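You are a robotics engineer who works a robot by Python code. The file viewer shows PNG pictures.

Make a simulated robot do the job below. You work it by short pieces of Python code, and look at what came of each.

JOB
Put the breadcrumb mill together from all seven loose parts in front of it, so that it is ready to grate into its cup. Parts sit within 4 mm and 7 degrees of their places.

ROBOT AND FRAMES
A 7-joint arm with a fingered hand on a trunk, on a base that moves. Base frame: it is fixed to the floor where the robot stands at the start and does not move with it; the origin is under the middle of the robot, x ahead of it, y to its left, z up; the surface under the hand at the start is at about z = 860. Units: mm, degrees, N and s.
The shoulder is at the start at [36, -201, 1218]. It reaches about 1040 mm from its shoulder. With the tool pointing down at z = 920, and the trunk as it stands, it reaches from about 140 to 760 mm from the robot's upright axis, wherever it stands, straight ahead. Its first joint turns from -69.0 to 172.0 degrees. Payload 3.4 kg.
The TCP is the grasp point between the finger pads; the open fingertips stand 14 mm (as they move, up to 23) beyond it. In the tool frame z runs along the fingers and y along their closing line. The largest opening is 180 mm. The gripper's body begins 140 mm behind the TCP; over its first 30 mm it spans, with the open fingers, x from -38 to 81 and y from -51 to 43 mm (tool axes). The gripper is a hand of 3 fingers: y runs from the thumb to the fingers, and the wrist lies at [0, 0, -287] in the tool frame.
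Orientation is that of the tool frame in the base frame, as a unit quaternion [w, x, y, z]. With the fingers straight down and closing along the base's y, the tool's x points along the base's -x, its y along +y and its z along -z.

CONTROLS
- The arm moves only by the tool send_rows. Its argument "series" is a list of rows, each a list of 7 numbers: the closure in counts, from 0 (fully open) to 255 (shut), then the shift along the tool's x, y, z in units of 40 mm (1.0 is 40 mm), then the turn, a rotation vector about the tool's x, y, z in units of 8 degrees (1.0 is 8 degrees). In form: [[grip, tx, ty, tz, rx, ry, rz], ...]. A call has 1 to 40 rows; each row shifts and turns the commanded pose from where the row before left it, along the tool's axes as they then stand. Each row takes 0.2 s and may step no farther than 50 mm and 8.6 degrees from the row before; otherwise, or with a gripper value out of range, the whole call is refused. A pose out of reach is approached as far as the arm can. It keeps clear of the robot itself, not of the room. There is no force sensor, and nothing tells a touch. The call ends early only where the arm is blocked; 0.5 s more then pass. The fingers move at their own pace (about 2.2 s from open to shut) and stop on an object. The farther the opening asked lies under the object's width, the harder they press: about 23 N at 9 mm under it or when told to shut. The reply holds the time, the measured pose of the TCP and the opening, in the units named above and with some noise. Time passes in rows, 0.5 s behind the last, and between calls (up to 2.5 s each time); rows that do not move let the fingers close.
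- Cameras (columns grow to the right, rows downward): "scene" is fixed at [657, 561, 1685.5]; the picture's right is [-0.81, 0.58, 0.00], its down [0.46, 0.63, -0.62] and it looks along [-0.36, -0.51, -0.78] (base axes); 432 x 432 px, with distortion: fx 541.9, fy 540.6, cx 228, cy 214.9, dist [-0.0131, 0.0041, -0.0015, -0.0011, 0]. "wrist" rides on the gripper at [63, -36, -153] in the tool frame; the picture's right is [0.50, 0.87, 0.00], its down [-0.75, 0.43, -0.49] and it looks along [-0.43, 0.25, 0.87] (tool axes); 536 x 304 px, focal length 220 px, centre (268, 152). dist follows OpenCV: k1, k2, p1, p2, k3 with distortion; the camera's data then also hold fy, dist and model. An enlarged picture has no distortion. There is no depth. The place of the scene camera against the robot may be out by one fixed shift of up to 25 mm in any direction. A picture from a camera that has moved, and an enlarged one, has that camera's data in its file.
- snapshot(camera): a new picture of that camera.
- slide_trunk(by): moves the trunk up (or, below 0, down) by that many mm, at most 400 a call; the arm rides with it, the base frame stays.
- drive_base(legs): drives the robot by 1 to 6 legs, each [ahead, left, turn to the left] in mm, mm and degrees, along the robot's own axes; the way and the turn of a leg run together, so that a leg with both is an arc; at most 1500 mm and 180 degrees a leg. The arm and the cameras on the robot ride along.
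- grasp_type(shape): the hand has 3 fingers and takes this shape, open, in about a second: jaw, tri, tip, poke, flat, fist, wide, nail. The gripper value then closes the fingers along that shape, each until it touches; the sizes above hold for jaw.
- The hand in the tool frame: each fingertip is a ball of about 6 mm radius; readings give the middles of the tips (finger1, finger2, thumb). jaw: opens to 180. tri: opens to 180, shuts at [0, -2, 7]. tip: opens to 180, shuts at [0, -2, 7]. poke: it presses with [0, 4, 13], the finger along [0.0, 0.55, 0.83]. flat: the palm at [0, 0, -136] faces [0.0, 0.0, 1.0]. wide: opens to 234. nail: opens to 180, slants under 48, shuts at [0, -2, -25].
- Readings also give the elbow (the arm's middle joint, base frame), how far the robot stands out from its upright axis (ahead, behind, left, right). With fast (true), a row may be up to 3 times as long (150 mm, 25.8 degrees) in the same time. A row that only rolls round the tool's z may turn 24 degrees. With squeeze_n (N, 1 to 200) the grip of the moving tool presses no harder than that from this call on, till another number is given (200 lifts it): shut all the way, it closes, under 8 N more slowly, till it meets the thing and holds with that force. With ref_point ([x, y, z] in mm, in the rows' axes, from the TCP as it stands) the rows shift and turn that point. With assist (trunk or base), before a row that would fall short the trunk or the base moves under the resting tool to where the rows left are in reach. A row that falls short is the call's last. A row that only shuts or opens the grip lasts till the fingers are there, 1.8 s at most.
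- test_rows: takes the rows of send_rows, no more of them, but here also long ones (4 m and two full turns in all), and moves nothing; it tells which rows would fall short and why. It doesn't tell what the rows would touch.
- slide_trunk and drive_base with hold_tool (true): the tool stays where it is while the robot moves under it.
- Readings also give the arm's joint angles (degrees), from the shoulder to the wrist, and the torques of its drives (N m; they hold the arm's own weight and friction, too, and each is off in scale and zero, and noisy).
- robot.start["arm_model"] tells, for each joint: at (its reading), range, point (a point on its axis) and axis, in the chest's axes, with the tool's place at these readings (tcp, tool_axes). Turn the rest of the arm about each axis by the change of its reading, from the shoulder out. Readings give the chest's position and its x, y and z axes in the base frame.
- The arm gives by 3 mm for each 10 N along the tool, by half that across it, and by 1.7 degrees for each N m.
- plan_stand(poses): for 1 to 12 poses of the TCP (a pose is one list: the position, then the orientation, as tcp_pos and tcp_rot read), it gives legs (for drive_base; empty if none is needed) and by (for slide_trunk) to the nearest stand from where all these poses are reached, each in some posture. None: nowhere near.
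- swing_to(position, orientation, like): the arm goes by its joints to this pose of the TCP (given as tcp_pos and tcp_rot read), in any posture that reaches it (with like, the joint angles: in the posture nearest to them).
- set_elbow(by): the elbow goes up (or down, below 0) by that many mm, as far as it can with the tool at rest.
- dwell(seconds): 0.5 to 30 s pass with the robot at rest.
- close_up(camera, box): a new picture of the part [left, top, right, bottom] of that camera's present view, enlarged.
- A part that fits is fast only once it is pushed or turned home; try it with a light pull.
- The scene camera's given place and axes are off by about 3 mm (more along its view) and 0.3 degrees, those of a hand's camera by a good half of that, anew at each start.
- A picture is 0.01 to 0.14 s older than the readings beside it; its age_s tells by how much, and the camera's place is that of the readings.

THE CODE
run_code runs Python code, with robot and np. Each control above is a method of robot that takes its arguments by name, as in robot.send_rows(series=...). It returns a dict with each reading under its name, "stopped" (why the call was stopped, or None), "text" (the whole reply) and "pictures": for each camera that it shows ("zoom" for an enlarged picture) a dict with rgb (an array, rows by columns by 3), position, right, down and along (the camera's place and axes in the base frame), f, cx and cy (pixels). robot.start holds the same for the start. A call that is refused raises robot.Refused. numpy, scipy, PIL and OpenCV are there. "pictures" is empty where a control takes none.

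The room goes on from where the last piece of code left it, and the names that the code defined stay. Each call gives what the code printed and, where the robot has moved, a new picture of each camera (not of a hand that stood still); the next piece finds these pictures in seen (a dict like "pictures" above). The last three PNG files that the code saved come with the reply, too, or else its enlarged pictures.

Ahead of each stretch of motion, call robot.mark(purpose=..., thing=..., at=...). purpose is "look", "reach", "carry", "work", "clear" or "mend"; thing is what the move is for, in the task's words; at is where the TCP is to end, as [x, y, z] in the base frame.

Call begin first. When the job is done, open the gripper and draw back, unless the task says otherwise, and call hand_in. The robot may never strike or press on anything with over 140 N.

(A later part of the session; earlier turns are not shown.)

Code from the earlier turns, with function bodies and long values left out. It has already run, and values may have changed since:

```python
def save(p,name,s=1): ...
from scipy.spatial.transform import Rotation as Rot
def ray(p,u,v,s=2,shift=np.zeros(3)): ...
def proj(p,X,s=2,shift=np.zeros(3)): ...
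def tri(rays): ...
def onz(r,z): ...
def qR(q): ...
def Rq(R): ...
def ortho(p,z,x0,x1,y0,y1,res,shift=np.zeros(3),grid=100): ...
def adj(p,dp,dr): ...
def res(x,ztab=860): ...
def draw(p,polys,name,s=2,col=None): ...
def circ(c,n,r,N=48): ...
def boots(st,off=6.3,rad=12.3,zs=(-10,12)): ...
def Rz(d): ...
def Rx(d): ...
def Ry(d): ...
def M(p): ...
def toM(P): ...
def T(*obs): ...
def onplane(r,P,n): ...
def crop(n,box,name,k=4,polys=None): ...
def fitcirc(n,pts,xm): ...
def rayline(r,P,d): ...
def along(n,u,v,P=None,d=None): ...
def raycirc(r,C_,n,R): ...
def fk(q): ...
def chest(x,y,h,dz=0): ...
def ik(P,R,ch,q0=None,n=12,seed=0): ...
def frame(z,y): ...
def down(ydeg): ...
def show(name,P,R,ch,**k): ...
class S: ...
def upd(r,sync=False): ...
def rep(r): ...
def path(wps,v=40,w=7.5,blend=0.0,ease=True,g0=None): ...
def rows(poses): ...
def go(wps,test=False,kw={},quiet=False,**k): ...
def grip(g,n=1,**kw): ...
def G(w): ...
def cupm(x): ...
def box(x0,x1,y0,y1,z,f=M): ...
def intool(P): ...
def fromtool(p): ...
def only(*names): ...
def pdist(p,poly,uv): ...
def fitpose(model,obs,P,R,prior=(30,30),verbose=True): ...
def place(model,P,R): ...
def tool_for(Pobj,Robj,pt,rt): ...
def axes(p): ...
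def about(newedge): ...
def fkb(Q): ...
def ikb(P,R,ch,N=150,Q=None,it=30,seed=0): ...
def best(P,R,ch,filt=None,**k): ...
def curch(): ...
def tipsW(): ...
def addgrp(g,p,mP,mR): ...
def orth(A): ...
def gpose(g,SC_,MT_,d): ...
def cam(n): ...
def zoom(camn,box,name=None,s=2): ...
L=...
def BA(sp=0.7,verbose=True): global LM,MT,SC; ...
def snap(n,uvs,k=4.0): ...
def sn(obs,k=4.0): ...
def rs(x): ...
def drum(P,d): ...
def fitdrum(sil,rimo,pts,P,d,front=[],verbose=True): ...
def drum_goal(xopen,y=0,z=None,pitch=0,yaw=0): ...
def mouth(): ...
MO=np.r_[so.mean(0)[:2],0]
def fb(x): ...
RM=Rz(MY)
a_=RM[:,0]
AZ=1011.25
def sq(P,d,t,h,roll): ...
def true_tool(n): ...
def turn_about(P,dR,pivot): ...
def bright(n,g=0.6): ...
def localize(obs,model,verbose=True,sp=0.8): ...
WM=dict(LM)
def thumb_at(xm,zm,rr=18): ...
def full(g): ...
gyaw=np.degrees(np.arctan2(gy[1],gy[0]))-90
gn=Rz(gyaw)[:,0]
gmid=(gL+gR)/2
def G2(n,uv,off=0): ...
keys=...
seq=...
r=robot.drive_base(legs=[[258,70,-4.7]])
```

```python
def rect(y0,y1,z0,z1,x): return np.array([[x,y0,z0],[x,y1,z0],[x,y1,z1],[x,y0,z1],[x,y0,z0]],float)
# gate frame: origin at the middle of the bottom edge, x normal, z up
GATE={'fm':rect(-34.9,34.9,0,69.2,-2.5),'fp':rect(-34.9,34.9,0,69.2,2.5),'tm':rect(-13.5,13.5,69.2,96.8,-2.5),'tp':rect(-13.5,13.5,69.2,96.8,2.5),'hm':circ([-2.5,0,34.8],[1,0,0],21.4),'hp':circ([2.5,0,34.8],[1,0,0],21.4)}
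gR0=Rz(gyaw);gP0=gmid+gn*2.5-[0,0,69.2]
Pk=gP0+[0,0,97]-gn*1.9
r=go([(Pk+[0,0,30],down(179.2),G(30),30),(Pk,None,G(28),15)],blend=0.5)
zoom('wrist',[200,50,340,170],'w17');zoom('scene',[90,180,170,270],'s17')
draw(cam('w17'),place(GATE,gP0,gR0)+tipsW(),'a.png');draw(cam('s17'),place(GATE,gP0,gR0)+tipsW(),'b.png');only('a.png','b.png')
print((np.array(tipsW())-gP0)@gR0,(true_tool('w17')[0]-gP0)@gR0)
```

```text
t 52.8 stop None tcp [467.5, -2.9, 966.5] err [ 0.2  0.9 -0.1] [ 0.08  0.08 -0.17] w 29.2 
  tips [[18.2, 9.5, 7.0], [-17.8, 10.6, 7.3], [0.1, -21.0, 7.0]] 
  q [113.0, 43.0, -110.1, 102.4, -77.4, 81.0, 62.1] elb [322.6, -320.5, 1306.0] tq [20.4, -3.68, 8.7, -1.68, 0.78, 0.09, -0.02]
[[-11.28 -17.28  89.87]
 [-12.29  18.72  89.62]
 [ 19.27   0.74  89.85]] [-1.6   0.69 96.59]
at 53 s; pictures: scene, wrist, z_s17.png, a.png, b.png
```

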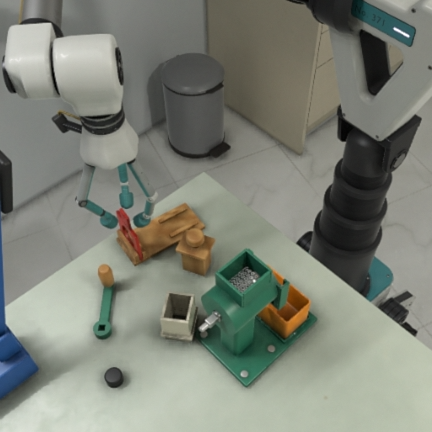

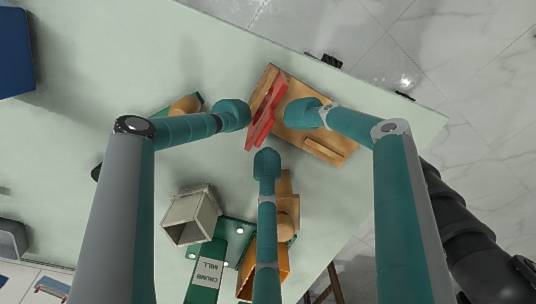

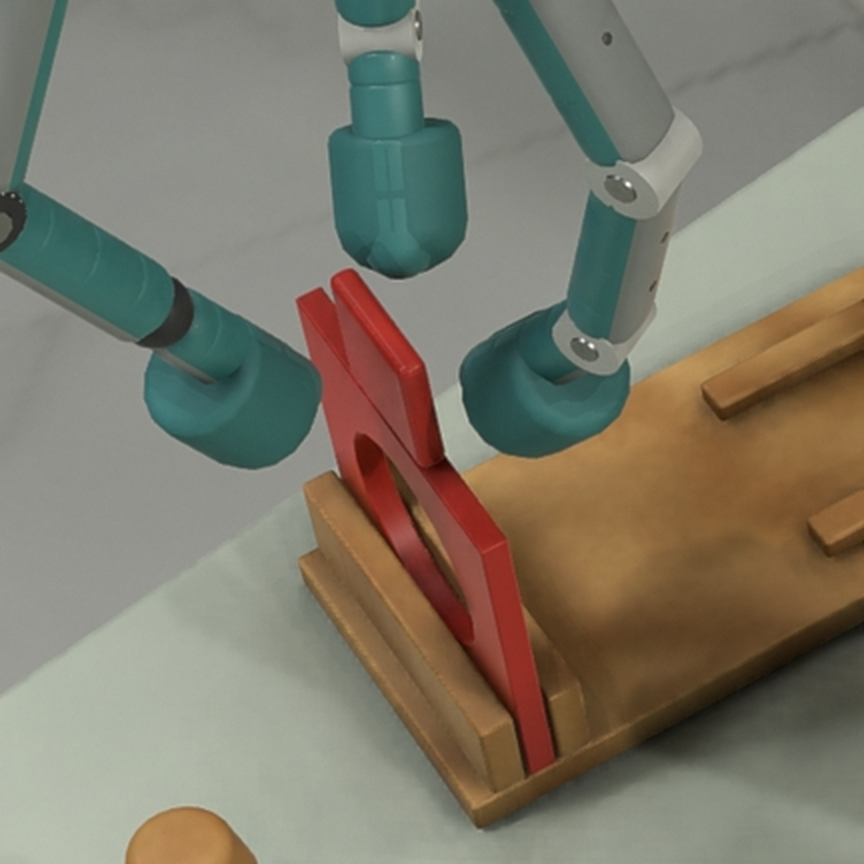

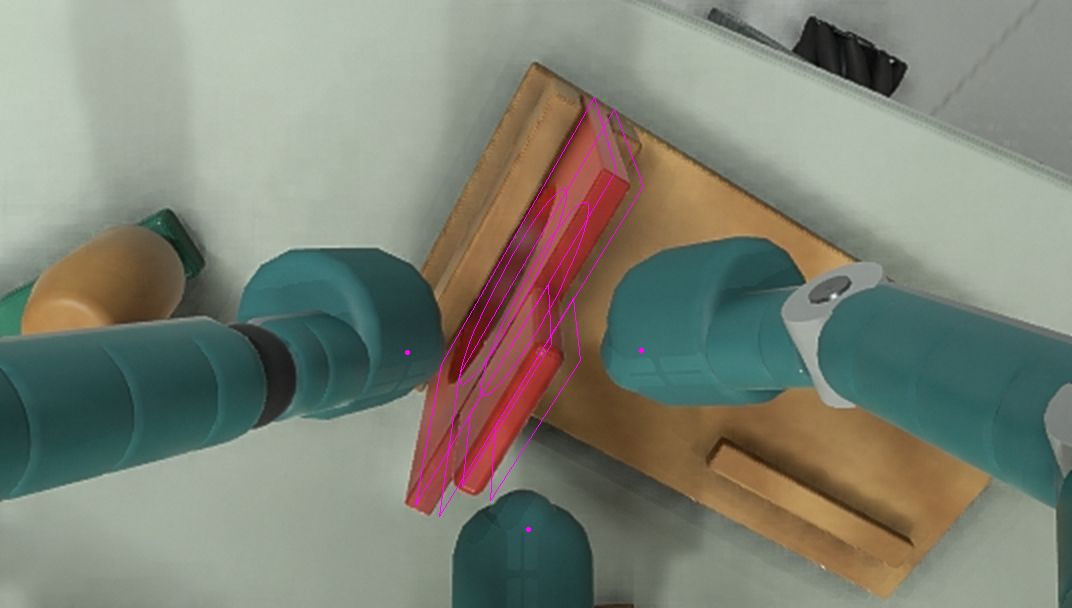

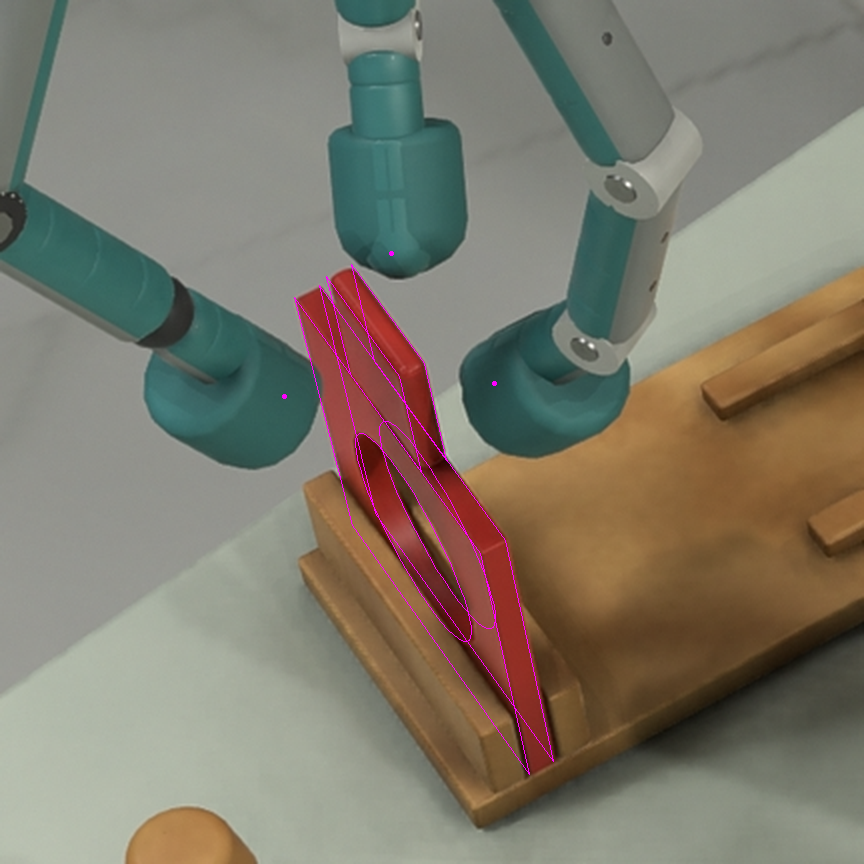

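```python
L['gTRm'].append(('w17',628,182));L['gTLm'].append(('w17',430,516));L['gTLp'].append(('w17',405,503));L['gTRp']=[('w17',607,170),('s_gate',128,134)]
zoom('wrist',[150,170,300,304],'w17b')
L['gTLm']=[o for o in L['gTLm'] if o[0]!='w_f3']
```

```text
at 53 s; pictures: z_w17b.png
```

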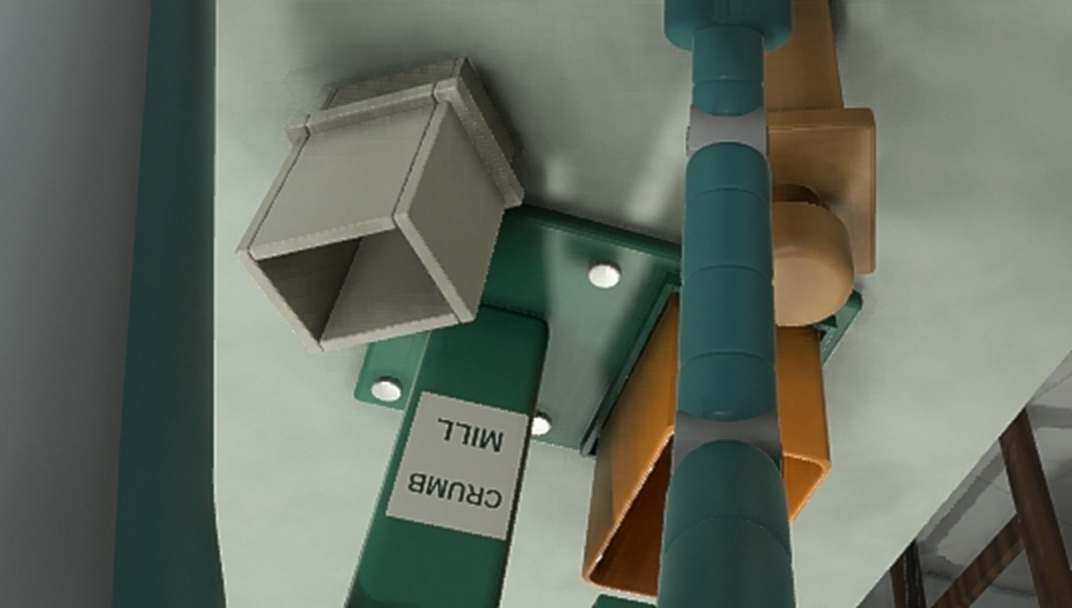

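```python
L['bolt3'].append(('w17b',604,276));L['bolt4'].append(('w17b',386,390))
L['hopA'].append(('w17b',406,213));L['hopB'].append(('w17b',477,320));L['hopC'].append(('w17b',316,353));L['hopD'].append(('w17b',235,251))
BA()
gc=np.array([LM[k] for k in('gTLm','gTRm','gTLp','gTRp')]);print(gc)
gP0=gc.mean(0)-[0,0,69.2];tP,tR=true_tool('w17');print((tP-gP0)@gR0)
so=np.array([LM[k] for k in('so1','so2','so3','so4')]);print(so.mean(0))
```

```text
SC [  3.01  -3.81 -14.92   0.1    0.1    0.08] [2.15 1.78 2.08 0.11 0.13 0.11] 
MT [-0.41  0.91 -0.2   0.08 -0.05 -0.06] [0.7  0.66 0.81 0.1  0.09 0.09]
t35.2 [-0.21  0.04  0.06 -0.02 -0.01  0.03] vs tcp [ 0.38 -0.93  0.26] vs cam [-0.81  1.   -0.14]
t52.8 [-0.14 -0.28  0.05 -0.01  0.01  0.03] vs tcp [-0.01 -0.57 -0.28] vs cam [-0.26  0.    0.38]
w0 [ 0.4  -0.13  0.07 -0.   -0.04 -0.03] vs tcp [ 0.95 -0.07 -0.51] vs cam [-0.14 -0.18  0.64]
w1 [-0.46 -0.15  0.24 -0.04  0.02  0.01] vs tcp [-0.97  0.01 -0.39] vs cam [ 0.05 -0.32  0.88]
w5 [-0.14  0.43  0.17  0.02 -0.01  0.  ] vs tcp [-0.23  0.43  1.2 ] vs cam [-0.04  0.43 -0.87]
w6 [ 0.08 -0.3  -0.14 -0.02 -0.   -0.01] vs tcp [0.81 0.05 0.52] vs cam [-0.64 -0.66 -0.79]
w7 [ 0.52  0.51 -0.53  0.01  0.01 -0.03] vs tcp [ 1.04 -0.03 -0.74] vs cam [ 0.01  1.06 -0.33]
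rms 0.5694746216322625 [('rack', 'wc', [2.1, 1.0]), ('hopB', 'w10b', [1.8, -1.7])]
[[468.12  31.83 938.2 ]
 [467.61 -37.95 938.14]
 [472.94  31.63 938.28]
 [472.04 -38.   938.08]]
[-2.75 -0.35 97.28]
[ 416.9   256.3  1068.19]
at 53 s; pictures: none, as the robot has not moved
```

```python
def updmill():
    global MO,AZ,SZ,WM
    so=np.array([LM[k] for k in('so1','so2','so3','so4')]);MO=np.r_[so.mean(0)[:2],0];SZ=so[:,2].mean();AZ=SZ-57.7
    WM=dict(LM);WM['mi']=circ(M([-39.9,0,AZ]),a_,27.6,120);WM['mo']=circ(M([-39.9,0,AZ]),a_,34.1,120)
updmill()
r=go([(S.P+[0.8,0.2,0],None,G(24))],v=5,quiet=True)
r=grip(255)
zoom('wrist',[200,50,340,170],'w18');tP,tR=true_tool('w18');gpt=(gP0-tP)@tR;grt=tR.T@gR0
robot.mark(purpose='carry',thing='red gate plate',at=list(M([-45,0,1080])))
r=go([(S.P+[0,0,25],None,255,12),(S.P+[-8,5,60],None,255,20)],blend=0.3)
zoom('wrist',[200,50,340,170],'w19');zoom('scene',[85,160,175,250],'s19')
tP,tR=true_tool('w19');pl=place(GATE,tP+tR@gpt,tR@grt)
draw(cam('w19'),pl,'a.png');draw(cam('s19'),pl,'b.png');only('z_w18.png','a.png','b.png')
```

```text
t 55.0 stop None tcp [469.0, -2.8, 966.2] err [ 0.9  0.8 -0.4] [ 0.08  0.08 -0.17] w 4.2 
  tips [[4.1, 4.8, 5.5], [-5.3, 4.9, 5.9], [-0.2, -8.4, 6.3]] 
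  q [113.0, 42.9, -110.1, 102.1, -77.3, 81.0, 61.9] elb [322.6, -320.5, 1306.0] tq [19.96, -3.47, 8.15, -1.87, 0.88, -0.01, -0.01]
t 56.8 stop None tcp [459.9, 2.6, 1026.7] err [-0.2  1.2  0.1] [ 0.08  0.08 -0.17] w 5.0 
  tips [[3.3, 4.3, 6.5], [-4.1, 3.8, 5.6], [0.1, -7.8, 7.2]] 
  q [118.0, 42.5, -108.0, 101.8, -72.5, 85.9, 62.0] elb [317.2, -321.9, 1335.1] tq [20.57, -4.35, 8.72, -2.89, 0.96, 0.13, -0.01]
at 57 s; pictures: scene, wrist, z_w18.png, a.png, b.png
```

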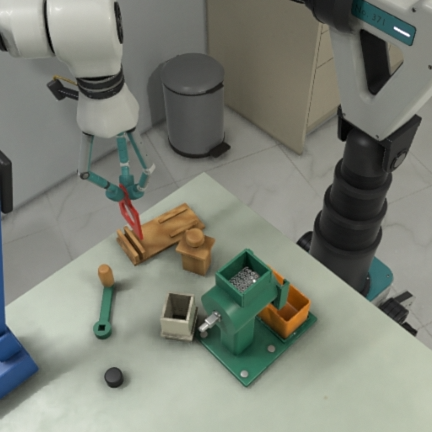

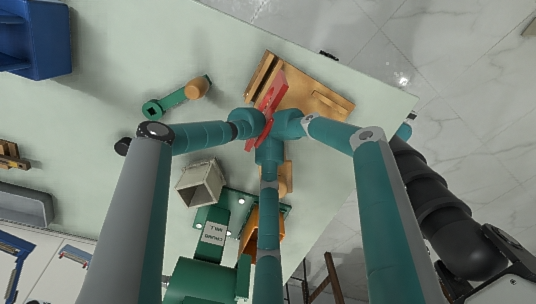

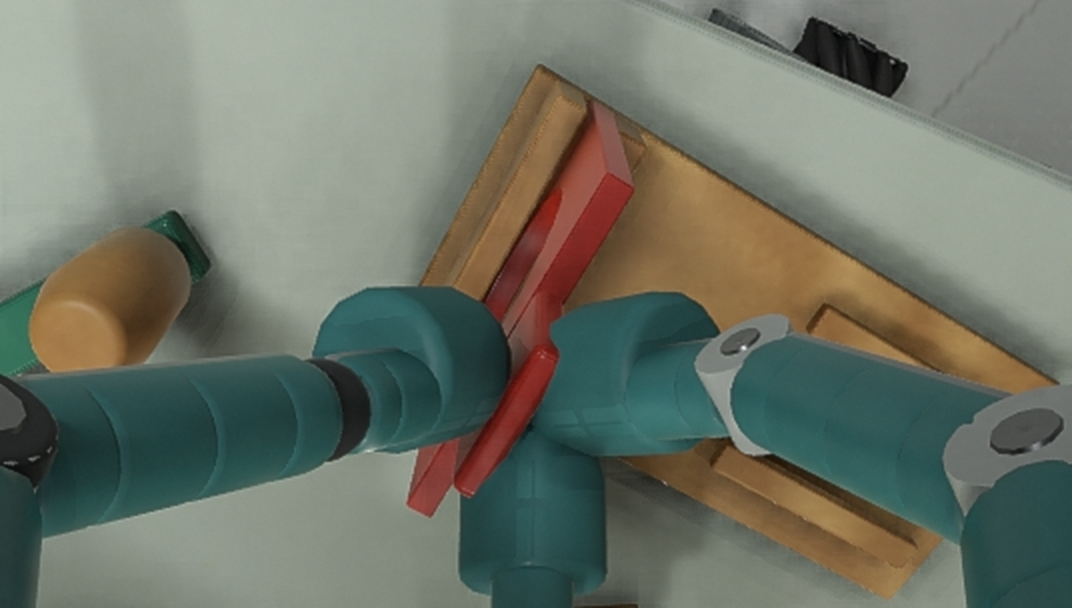

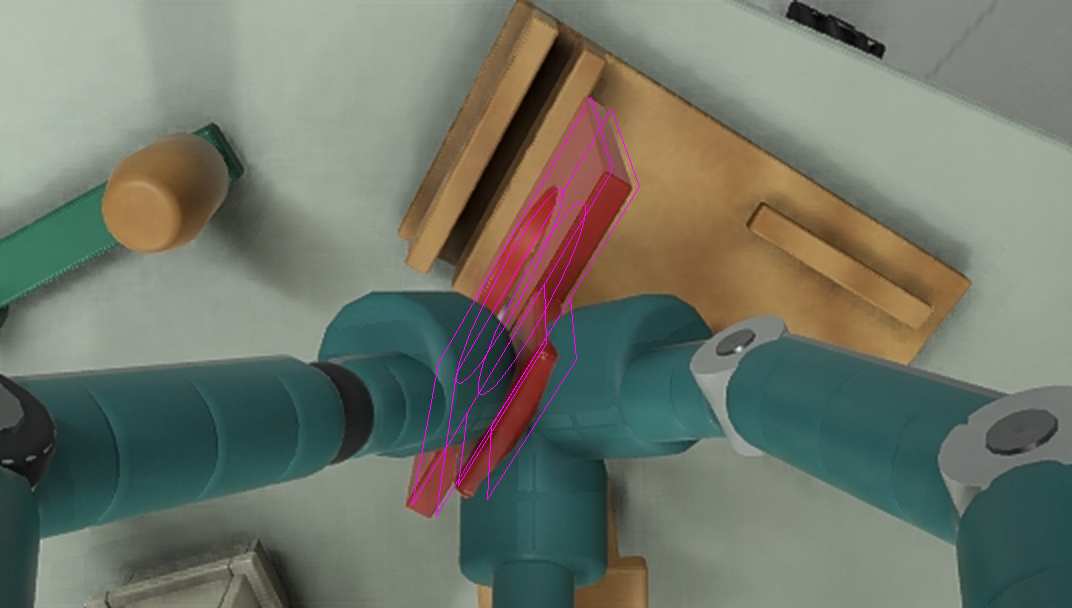

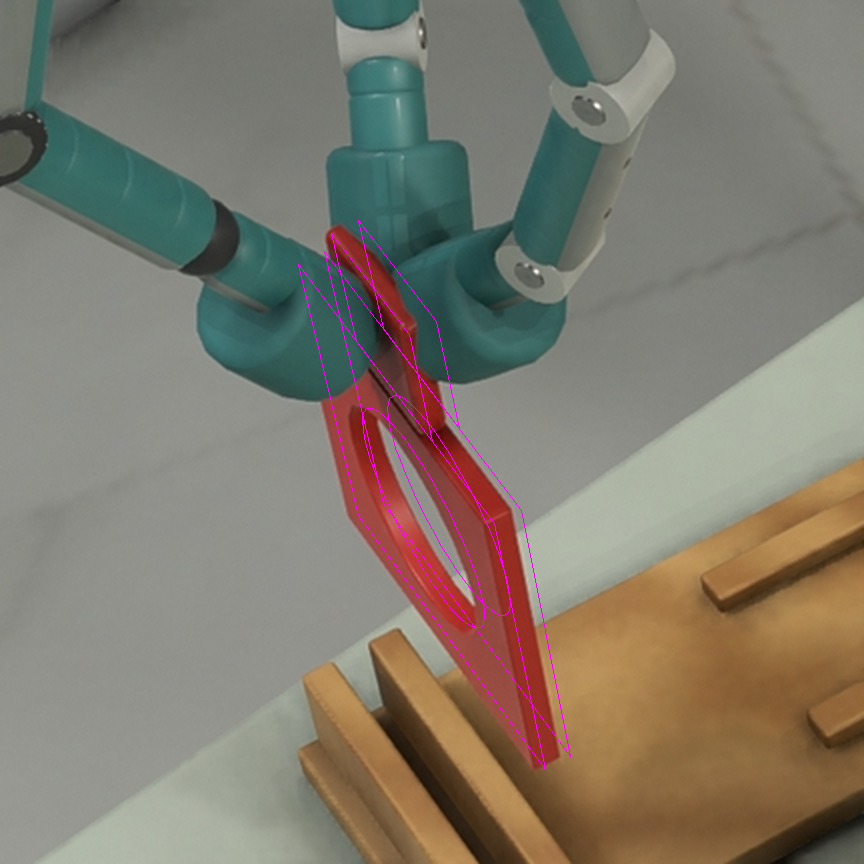

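```python
for sx,nx in((1,'p'),(-1,'m')):
    for sy,ny in((1,'L'),(-1,'R')):
        GATE['T'+ny+nx]=np.array([2.45*sx,34.85*sy,69.2]);GATE['B'+ny+nx]=np.array([2.45*sx,34.85*sy,0.])
obs=[('s19','TLp',[(487,522)]),('s19','TLm',[(511,509)]),('s19','BLp',[(535,770)]),('s19','BLm',[(559,757)]),('s19','BRp',[(348,515)]),
('w19','TRp',[(609,172)]),('w19','TRm',[(631,184)]),('w19','BRp',[(589,100)]),('w19','TLp',[(406,505)]),('w19','TLm',[(431,518)])]
gp,gr=fitpose(GATE,obs,tP+tR@gpt,tR@grt);print(gp,Rot.from_matrix(gr).as_euler('xyz',degrees=True))
gpt=(gp-tP)@tR;grt=tR.T@gr;off=tP-S.P;print(gpt,off)
GL={k:v for k,v in GATE.items() if v.ndim==2}
Pa,Ra=tool_for(M([-46,0,1037]),RM,gpt,grt);Pa=Pa-off
seq=[([435,60,1090],None,255),(M([-60,-90,1143]),Ra,255),(M([-53,-15,1142]),Ra,255,25),(Pa,Ra,255,12)]
go(seq,test=True,v=35,blend=0.7)
r=go(seq,v=35,blend=0.7)
zoom('wrist',[210,40,330,160],'w20');zoom('scene',[225,215,315,305],'s20')
tP,tR=true_tool('w20');pl=place(GL,tP+tR@gpt,tR@grt)
def slots(): return [box(-47.2,-39.7,30,35.6,AZ+19.8),box(-47.2,-39.7,-35.6,-30,AZ+19.8)]
draw(cam('w20'),pl[:2]+slots(),'a.png');draw(cam('s20'),pl[:2]+slots(),'b.png');only('z_w20.png','a.png','b.png')
```

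```text
dx [ 1.79  0.11  1.49  0.02 -0.56 -0.32] res [-0.  -0.1  0.3 -0.1  0.  -0.1  0.1  0.   0.4 -0.1 -0.1 -0.2  0.5  0.4 -0.9 -1.  -0.1  0.  -0.4 -0.2] sd [0.24 0.26 0.25 0.22 0.22 0.27]
[463.13   2.65 931.59] [ 0.05 -0.55 -1.07]
[-0.02 -3.48 95.93] [-0.28  1.08  0.9 ]
13 every row is in reach
fingertips at the last pose, as now bent (base frame): [[366.0, 244.0, 1126.0], [365.0, 252.0, 1126.0], [377.0, 250.0, 1125.0]]
t 59.8 stop None tcp [370.2, 248.5, 1133.2] err [0.9 0.4 1.1] [ 0.16 -0.17 -0.02] w 5.9 
  tips [[2.6, 3.5, 6.6], [-4.1, 3.8, 5.6], [0.4, -8.3, 6.5]] 
  q [125.0, 8.8, -98.6, 86.6, -58.2, 89.0, 71.8] elb [348.7, -106.9, 1411.5] tq [20.13, 2.69, 7.51, -4.2, 0.82, -0.04, 0.02]
at 60 s; pictures: scene, wrist, z_w20.png, a.png, b.png
```

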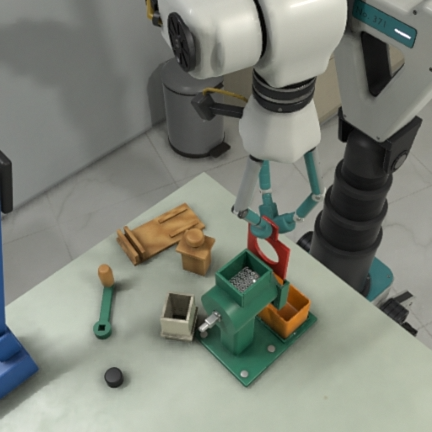

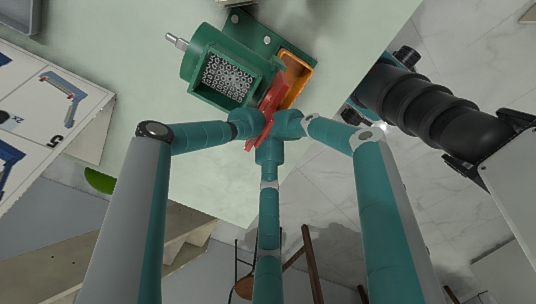

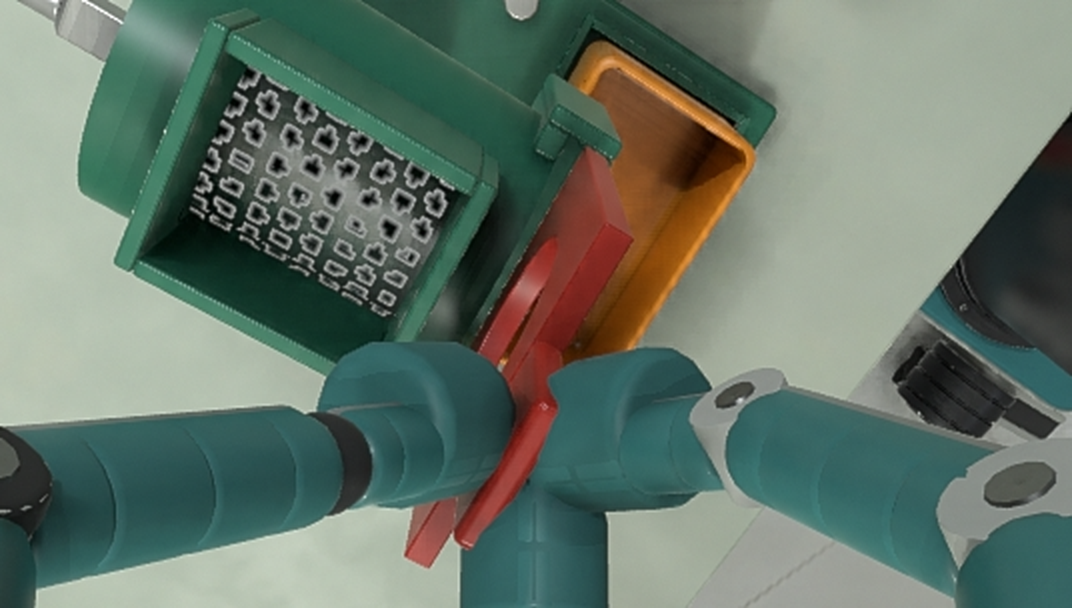

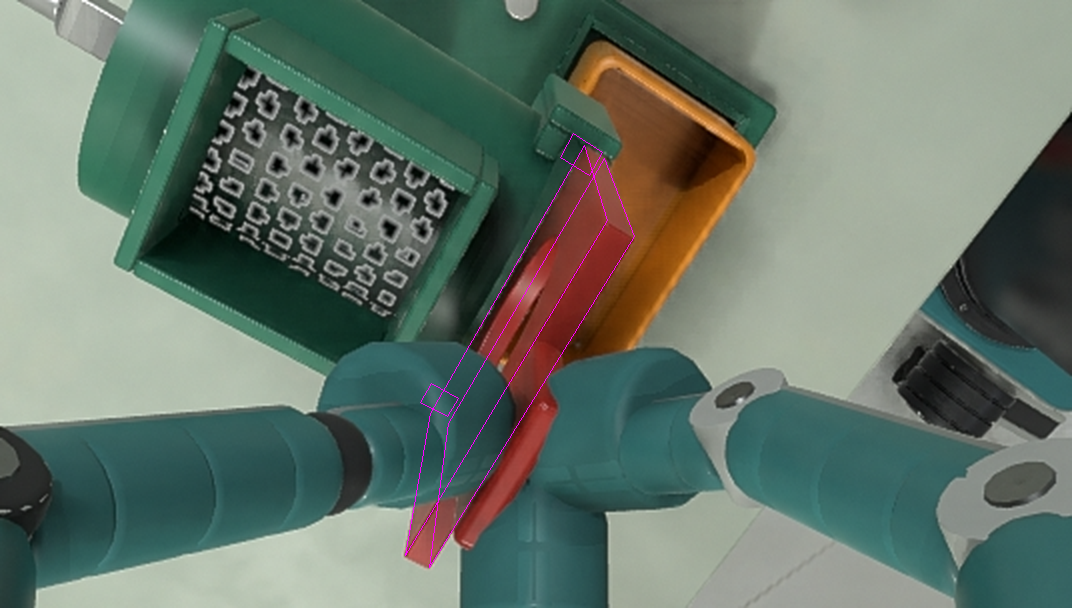

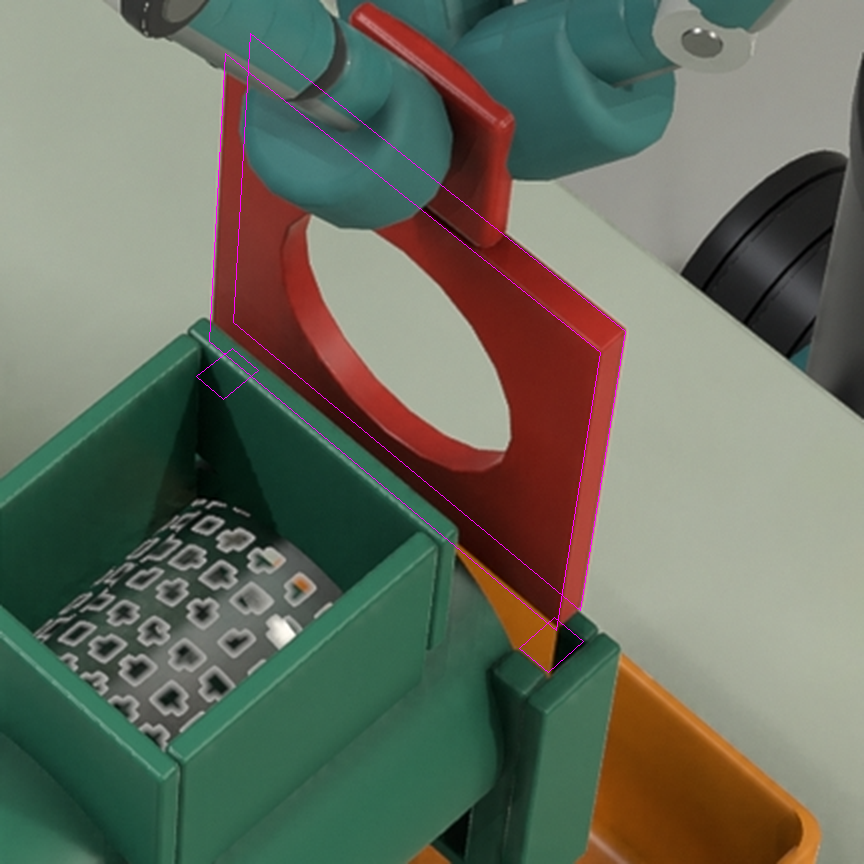

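```python
zoom('wrist',[235,48,325,108],'w20a');zoom('scene',[250,240,322,312],'s20a');zoom('wrist',[155,10,265,115],'w20b')
for n in('w20a','w20b'): draw(bright(n,0.7),[],f'z_{n}.png')
only('z_s20a.png')
```

```text
at 60 s; pictures: z_w20a.png, z_w20b.png, z_s20a.png
```

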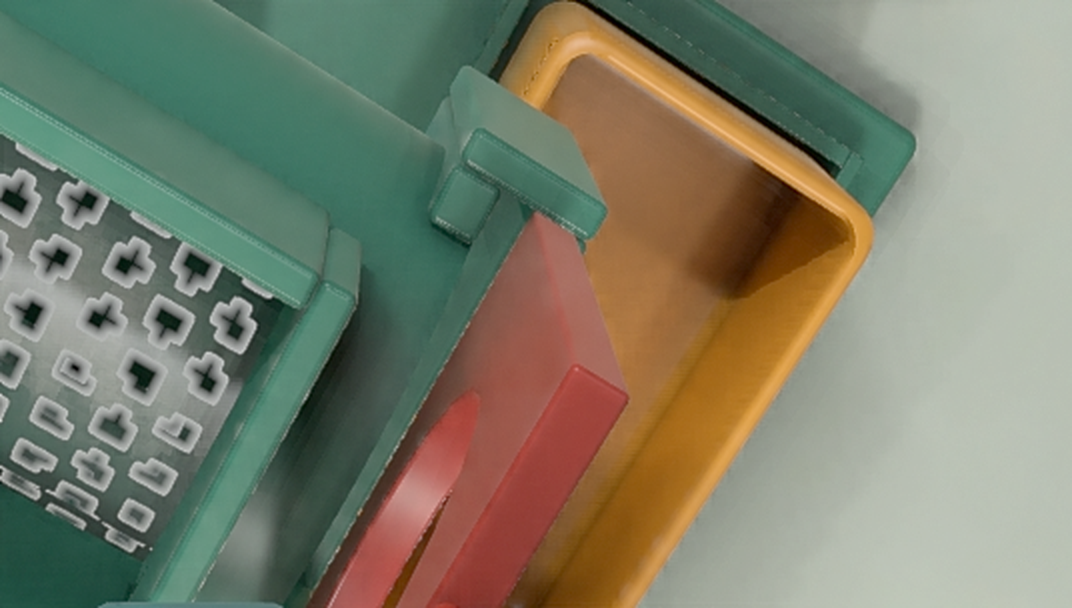

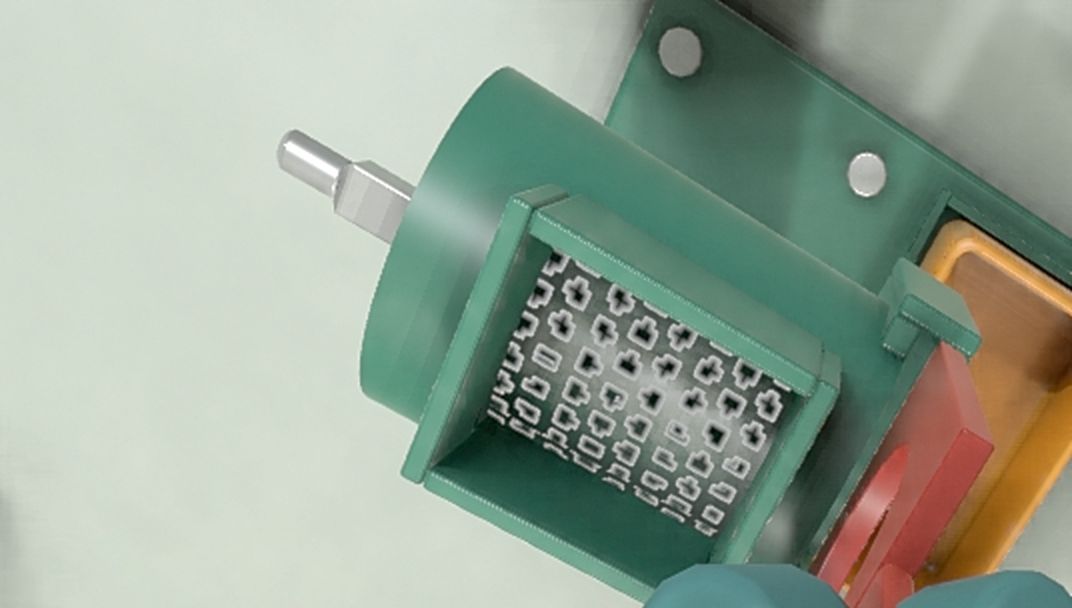

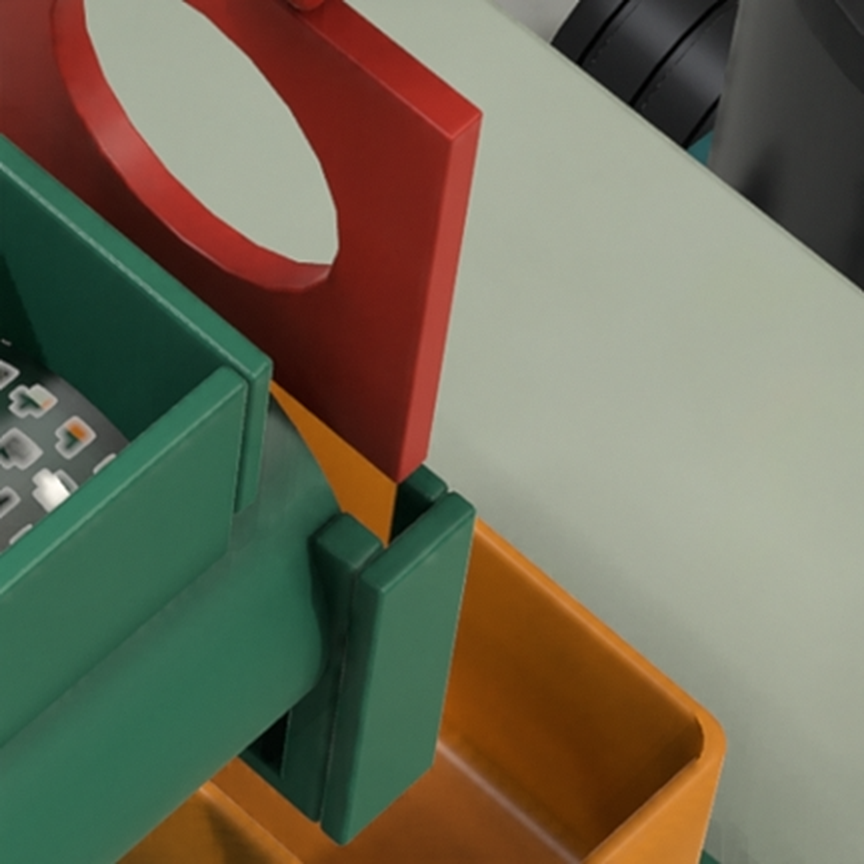

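```python
L['so4'].append(('w20b',514,195));L['so3'].append(('w20b',401,474));L['so1'].append(('w20a',357,298));L['bolt1'].append(('w20b',680,52));L['bolt3'].append(('w20b',867,174))
L['g3']=[('w20a',478,128),('c1',57,345)];L['g4']=[('w20a',609,211),('c1',122,158),('w10a',575,160)]
L['g1'].append(('s20a',384,594));L['g2'].append(('s20a',476,510))
BA();updmill();print(MO,SZ)
for k in('so1','so2','so3','so4','g1','g2','g3','g4'): print(k,toM(LM[k]))
obs=[('s20a','TLp',[(451,139)]),('s20a','TLm',[(483,113)]),('s20a','BLp',[(399,485)]),('s20a','BLm',[(428,459)]),
('w20a','TRp',[(576,364)]),('w20a','TRm',[(628,397)]),('w20a','BRp',[(535,211)]),('w20','TLp',[(404,555)]),('w20','TLm',[(429,569)])]
obs+=sn([('s20','fp',[(222,120),(214,280)]),('s20a','fp',[(300,406),(370,463)]),('w20a','fp',[(480,310),(400,440),(330,565)])])
tP,tR=true_tool('w20a')
gp,gr=fitpose(GATE,obs,tP+tR@gpt,tR@grt);print(toM(gp),Rot.from_matrix(RM.T@gr).as_euler('xyz',degrees=True))
for k in('BLp','BLm','BRp','BRm'): print(k,toM(gp+gr@GATE[k]))
zg=np.mean([LM[k][2] for k in('g1','g2','g3','g4')])
for n,uvs in(('s20a',[(448,488),(420,463),(343,511),(385,547),(356,572),(452,490)]),('w20a',[(462,162),(500,188),(470,243),(430,216),(588,241)])):
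    for uv in uvs: print(n,uv,toM(onz(ray(cam(n),*uv),zg)))
```

```text
SC [  4.11  -3.7  -14.6    0.12   0.14   0.04] [1.89 1.65 1.97 0.1  0.12 0.1 ] 
MT [-0.44  0.94 -0.16  0.05 -0.03 -0.05] [0.57 0.55 0.75 0.08 0.07 0.08]
t35.2 [-0.23  0.17  0.13 -0.01 -0.01  0.04] vs tcp [ 0.37 -0.8   0.33] vs cam [-0.82  1.14 -0.07]
t52.8 [ 0.03 -0.26  0.06 -0.01  0.    0.02] vs tcp [ 0.16 -0.55 -0.27] vs cam [-0.1   0.03  0.39]
t59.8 [-0.14 -0.3  -0.28 -0.03  0.01  0.01] vs tcp [-0.   -0.19 -0.22] vs cam [-0.27 -0.4  -0.35]
w0 [ 0.4  -0.17  0.21 -0.   -0.05 -0.03] vs tcp [ 0.95 -0.11 -0.37] vs cam [-0.15 -0.22  0.78]
w1 [-0.47 -0.11  0.27 -0.04  0.01  0.01] vs tcp [-0.98  0.06 -0.36] vs cam [ 0.04 -0.27  0.9 ]
w5 [-0.09  0.52  0.17  0.02 -0.01  0.01] vs tcp [-0.18  0.52  1.2 ] vs cam [-0.    0.52 -0.86]
w6 [ 0.1  -0.28 -0.11 -0.02 -0.   -0.01] vs tcp [0.82 0.08 0.54] vs cam [-0.63 -0.63 -0.77]
w7 [ 0.41  0.62 -0.5   0.01  0.01 -0.03] vs tcp [ 0.93  0.08 -0.71] vs cam [-0.1   1.17 -0.3 ]
rms 0.562739906027409 [('rack', 'wc', [2.1, 0.9]), ('hopB', 'w10b', [1.8, -1.6])]
[417.11 256.44   0.  ] 1068.0460529094883
so1 [ -28.22  -24.75 1068.19]
so2 [ -28.73   24.68 1067.96]
so3 [  28.58   24.9  1068.04]
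so4 [  28.37  -24.82 1068.  ]
g1 [ -34.54   40.04 1029.89]
g2 [ -50.66   39.91 1029.51]
g3 [ -34.31  -39.58 1030.16]
g4 [ -50.81  -39.52 1030.48]
dx [-0.43  0.07 -0.34 -0.18  0.24  0.02] res [ 0.1  0.1 -0.   0.1 -0.1 -0.1 -0.1 -0.   0.  -0.   0.  -0.1 -0.2  0.2  0.2  0.2 -0.1 -0.3  0.   0.   0.1  0.1  0.1 -0.1 -0. ] sd [0.14 0.21 0.3  0.2  0.15 0.19]
[ -45.57   -1.08 1036.63] [-0.08  0.11  0.04]
BLp [ -43.15   33.77 1036.58]
BLm [ -48.05   33.77 1036.59]
BRp [ -43.09  -35.93 1036.68]
BRm [ -47.99  -35.93 1036.69]
s20a (448, 488) [ -50.33   35.75 1030.01]
s20a (420, 463) [ -50.5    31.23 1030.01]
s20a (343, 511) [ -39.29   29.44 1030.01]
s20a (385, 547) [ -39.23   36.05 1030.01]
s20a (356, 572) [ -34.38   36.   1030.01]
s20a (452, 490) [ -50.46   36.26 1030.01]
w20a (462, 162) [ -34.58  -35.73 1030.01]
w20a (500, 188) [ -39.47  -35.54 1030.01]
w20a (470, 243) [ -39.59  -29.05 1030.01]
w20a (430, 216) [ -34.4   -29.27 1030.01]
w20a (588, 241) [ -50.61  -35.71 1030.01]
at 60 s; pictures: none, as the robot has not moved
```

```python
gpt=(gp-tP)@tR;grt=tR.T@gr
r=go([(S.P+RM@[2.3,1.3,-2],None,255),(S.P+RM@[2.3,1.3,-5],None,255)],v=3)
zoom('wrist',[235,48,325,108],'w21a');zoom('scene',[250,240,322,312],'s21a')
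draw(bright('w21a',0.7),[],'z_w21a.png');only('z_s21a.png')
```

```text
t 60.9 stop None tcp [372.1, 250.3, 1126.3] err [ 0.7  0.6 -0.8] [ 0.16 -0.17 -0.02] w 5.5 
  tips [[2.6, 3.5, 6.6], [-4.1, 3.8, 5.6], [0.4, -8.3, 6.5]] 
  q [124.5, 8.5, -98.9, 86.4, -58.6, 88.6, 71.8] elb [349.5, -107.2, 1409.4] tq [19.95, 1.44, 7.25, -4.06, 0.78, -0.1, -0.01]
at 61 s; pictures: scene, wrist, z_w21a.png, z_s21a.png
```

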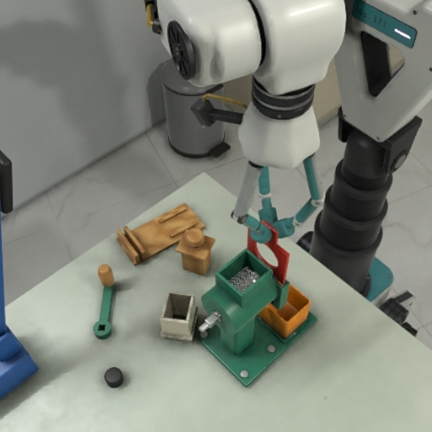

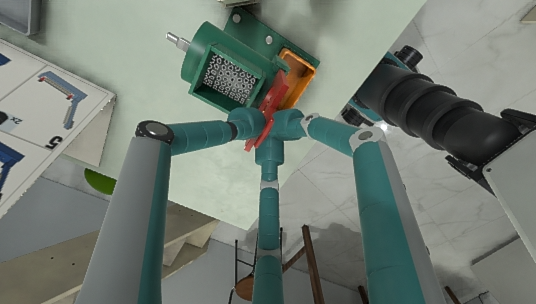

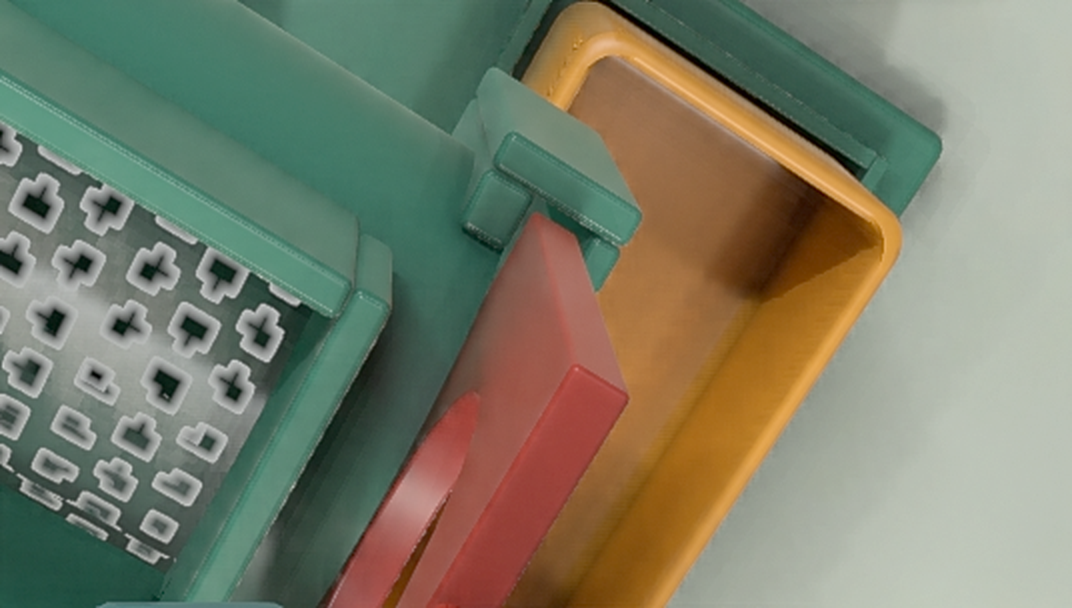

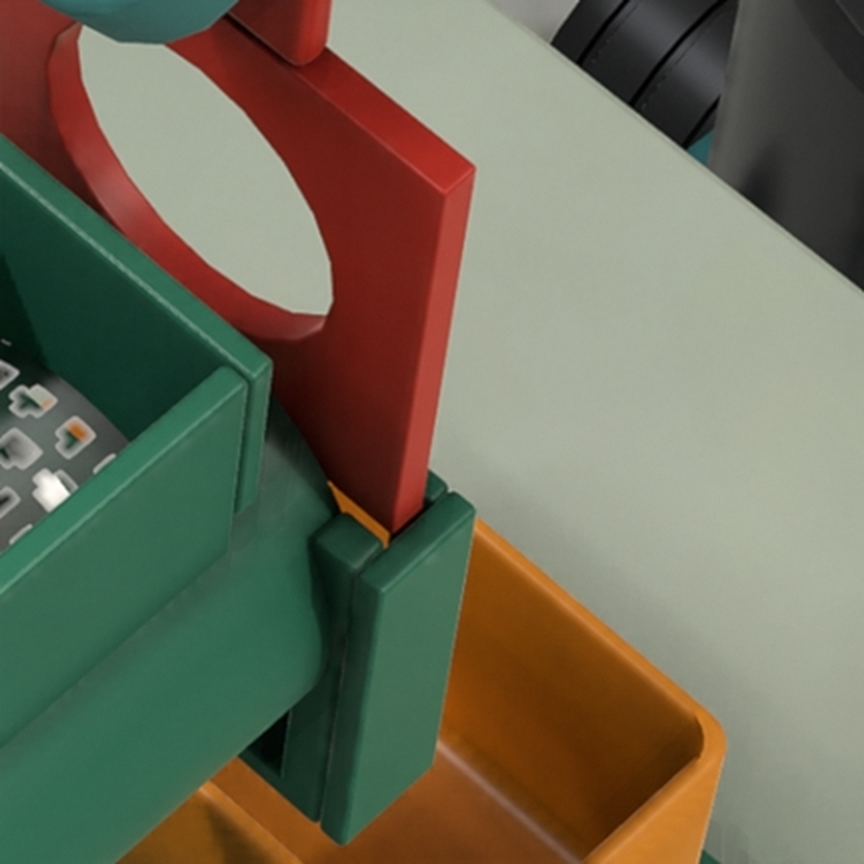

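```python
localize([('w21a','g3',[(508,131)]),('w21a','g4',[(643,216)]),('w21a','so1',[(390,310)])],WM)
obs=[('s21a','TLp',[(443,195)]),('s21a','TLm',[(476,168)]),('s21a','BLp',[(393,535)]),('w21a','TRp',[(576,364)]),('w21a','TRm',[(628,397)]),('w21a','BRp',[(535,211)])]
tP,tR=true_tool('w21a')
gp,gr=fitpose(GATE,obs,tP+tR@gpt,tR@grt,prior=(1,0.3));print(toM(gp),Rot.from_matrix(RM.T@gr).as_euler('xyz',degrees=True))
e=toM(gp)-[-43.4,0.2,0];dz=986.5-gp[2]
if abs(e[0])<0.9 and abs(e[1])<0.6:
    cor=RM@[-e[0],-e[1],0]
    r=go([(S.P+cor+[0,0,-5],None,255,4),(S.P+cor+[0,0,dz],None,255,10)],blend=0.2)
    zoom('wrist',[210,40,330,160],'w22');zoom('scene',[235,225,325,315],'s22')
    tP,tR=true_tool('w22');pl=place(GL,tP+tR@gpt,tR@grt);print(toM(tP+tR@gpt),toM(np.array(tipsW())))
    draw(cam('w22'),pl[:2],'a.png');draw(cam('s22'),pl[:2],'b.png');only('a.png','b.png')
```

```text
loc [ 0.3   0.28 -0.04  0.01  0.   -0.01] [ 0.2  0.1 -0.   0.1 -0.2 -0.3]
dx [-0.19  0.03 -0.44 -0.04  0.01  0.09] res [ 0.1 -0.  -0.1  0.1 -0.2 -0.1  0.   0.   0.  -0.1 -0.1  0.3] sd [0.25 0.24 0.44 0.19 0.2  0.21]
[ -43.08    0.76 1030.74] [-0.06  0.11  0.05]
t 62.7 stop None tcp [372.0, 249.1, 1082.3] err [ 0.8  0.  -0.5] [ 0.16 -0.17 -0.02] w 5.5 
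  tips [[2.6, 3.5, 6.6], [-4.1, 3.8, 5.6], [0.4, -8.3, 6.5]] 
  q [121.5, 8.8, -100.8, 89.8, -61.7, 84.7, 73.6] elb [359.7, -105.3, 1388.6] tq [20.07, 2.32, 7.36, -3.54, 0.74, 0.02, 0.01]
[-43.94  -0.52 986.38] [[ -49.25   -3.3  1075.72]
 [ -49.56    3.4  1076.75]
 [ -37.46   -1.08 1075.73]]
at 63 s; pictures: scene, wrist, z_s22.png, a.png, b.png
```

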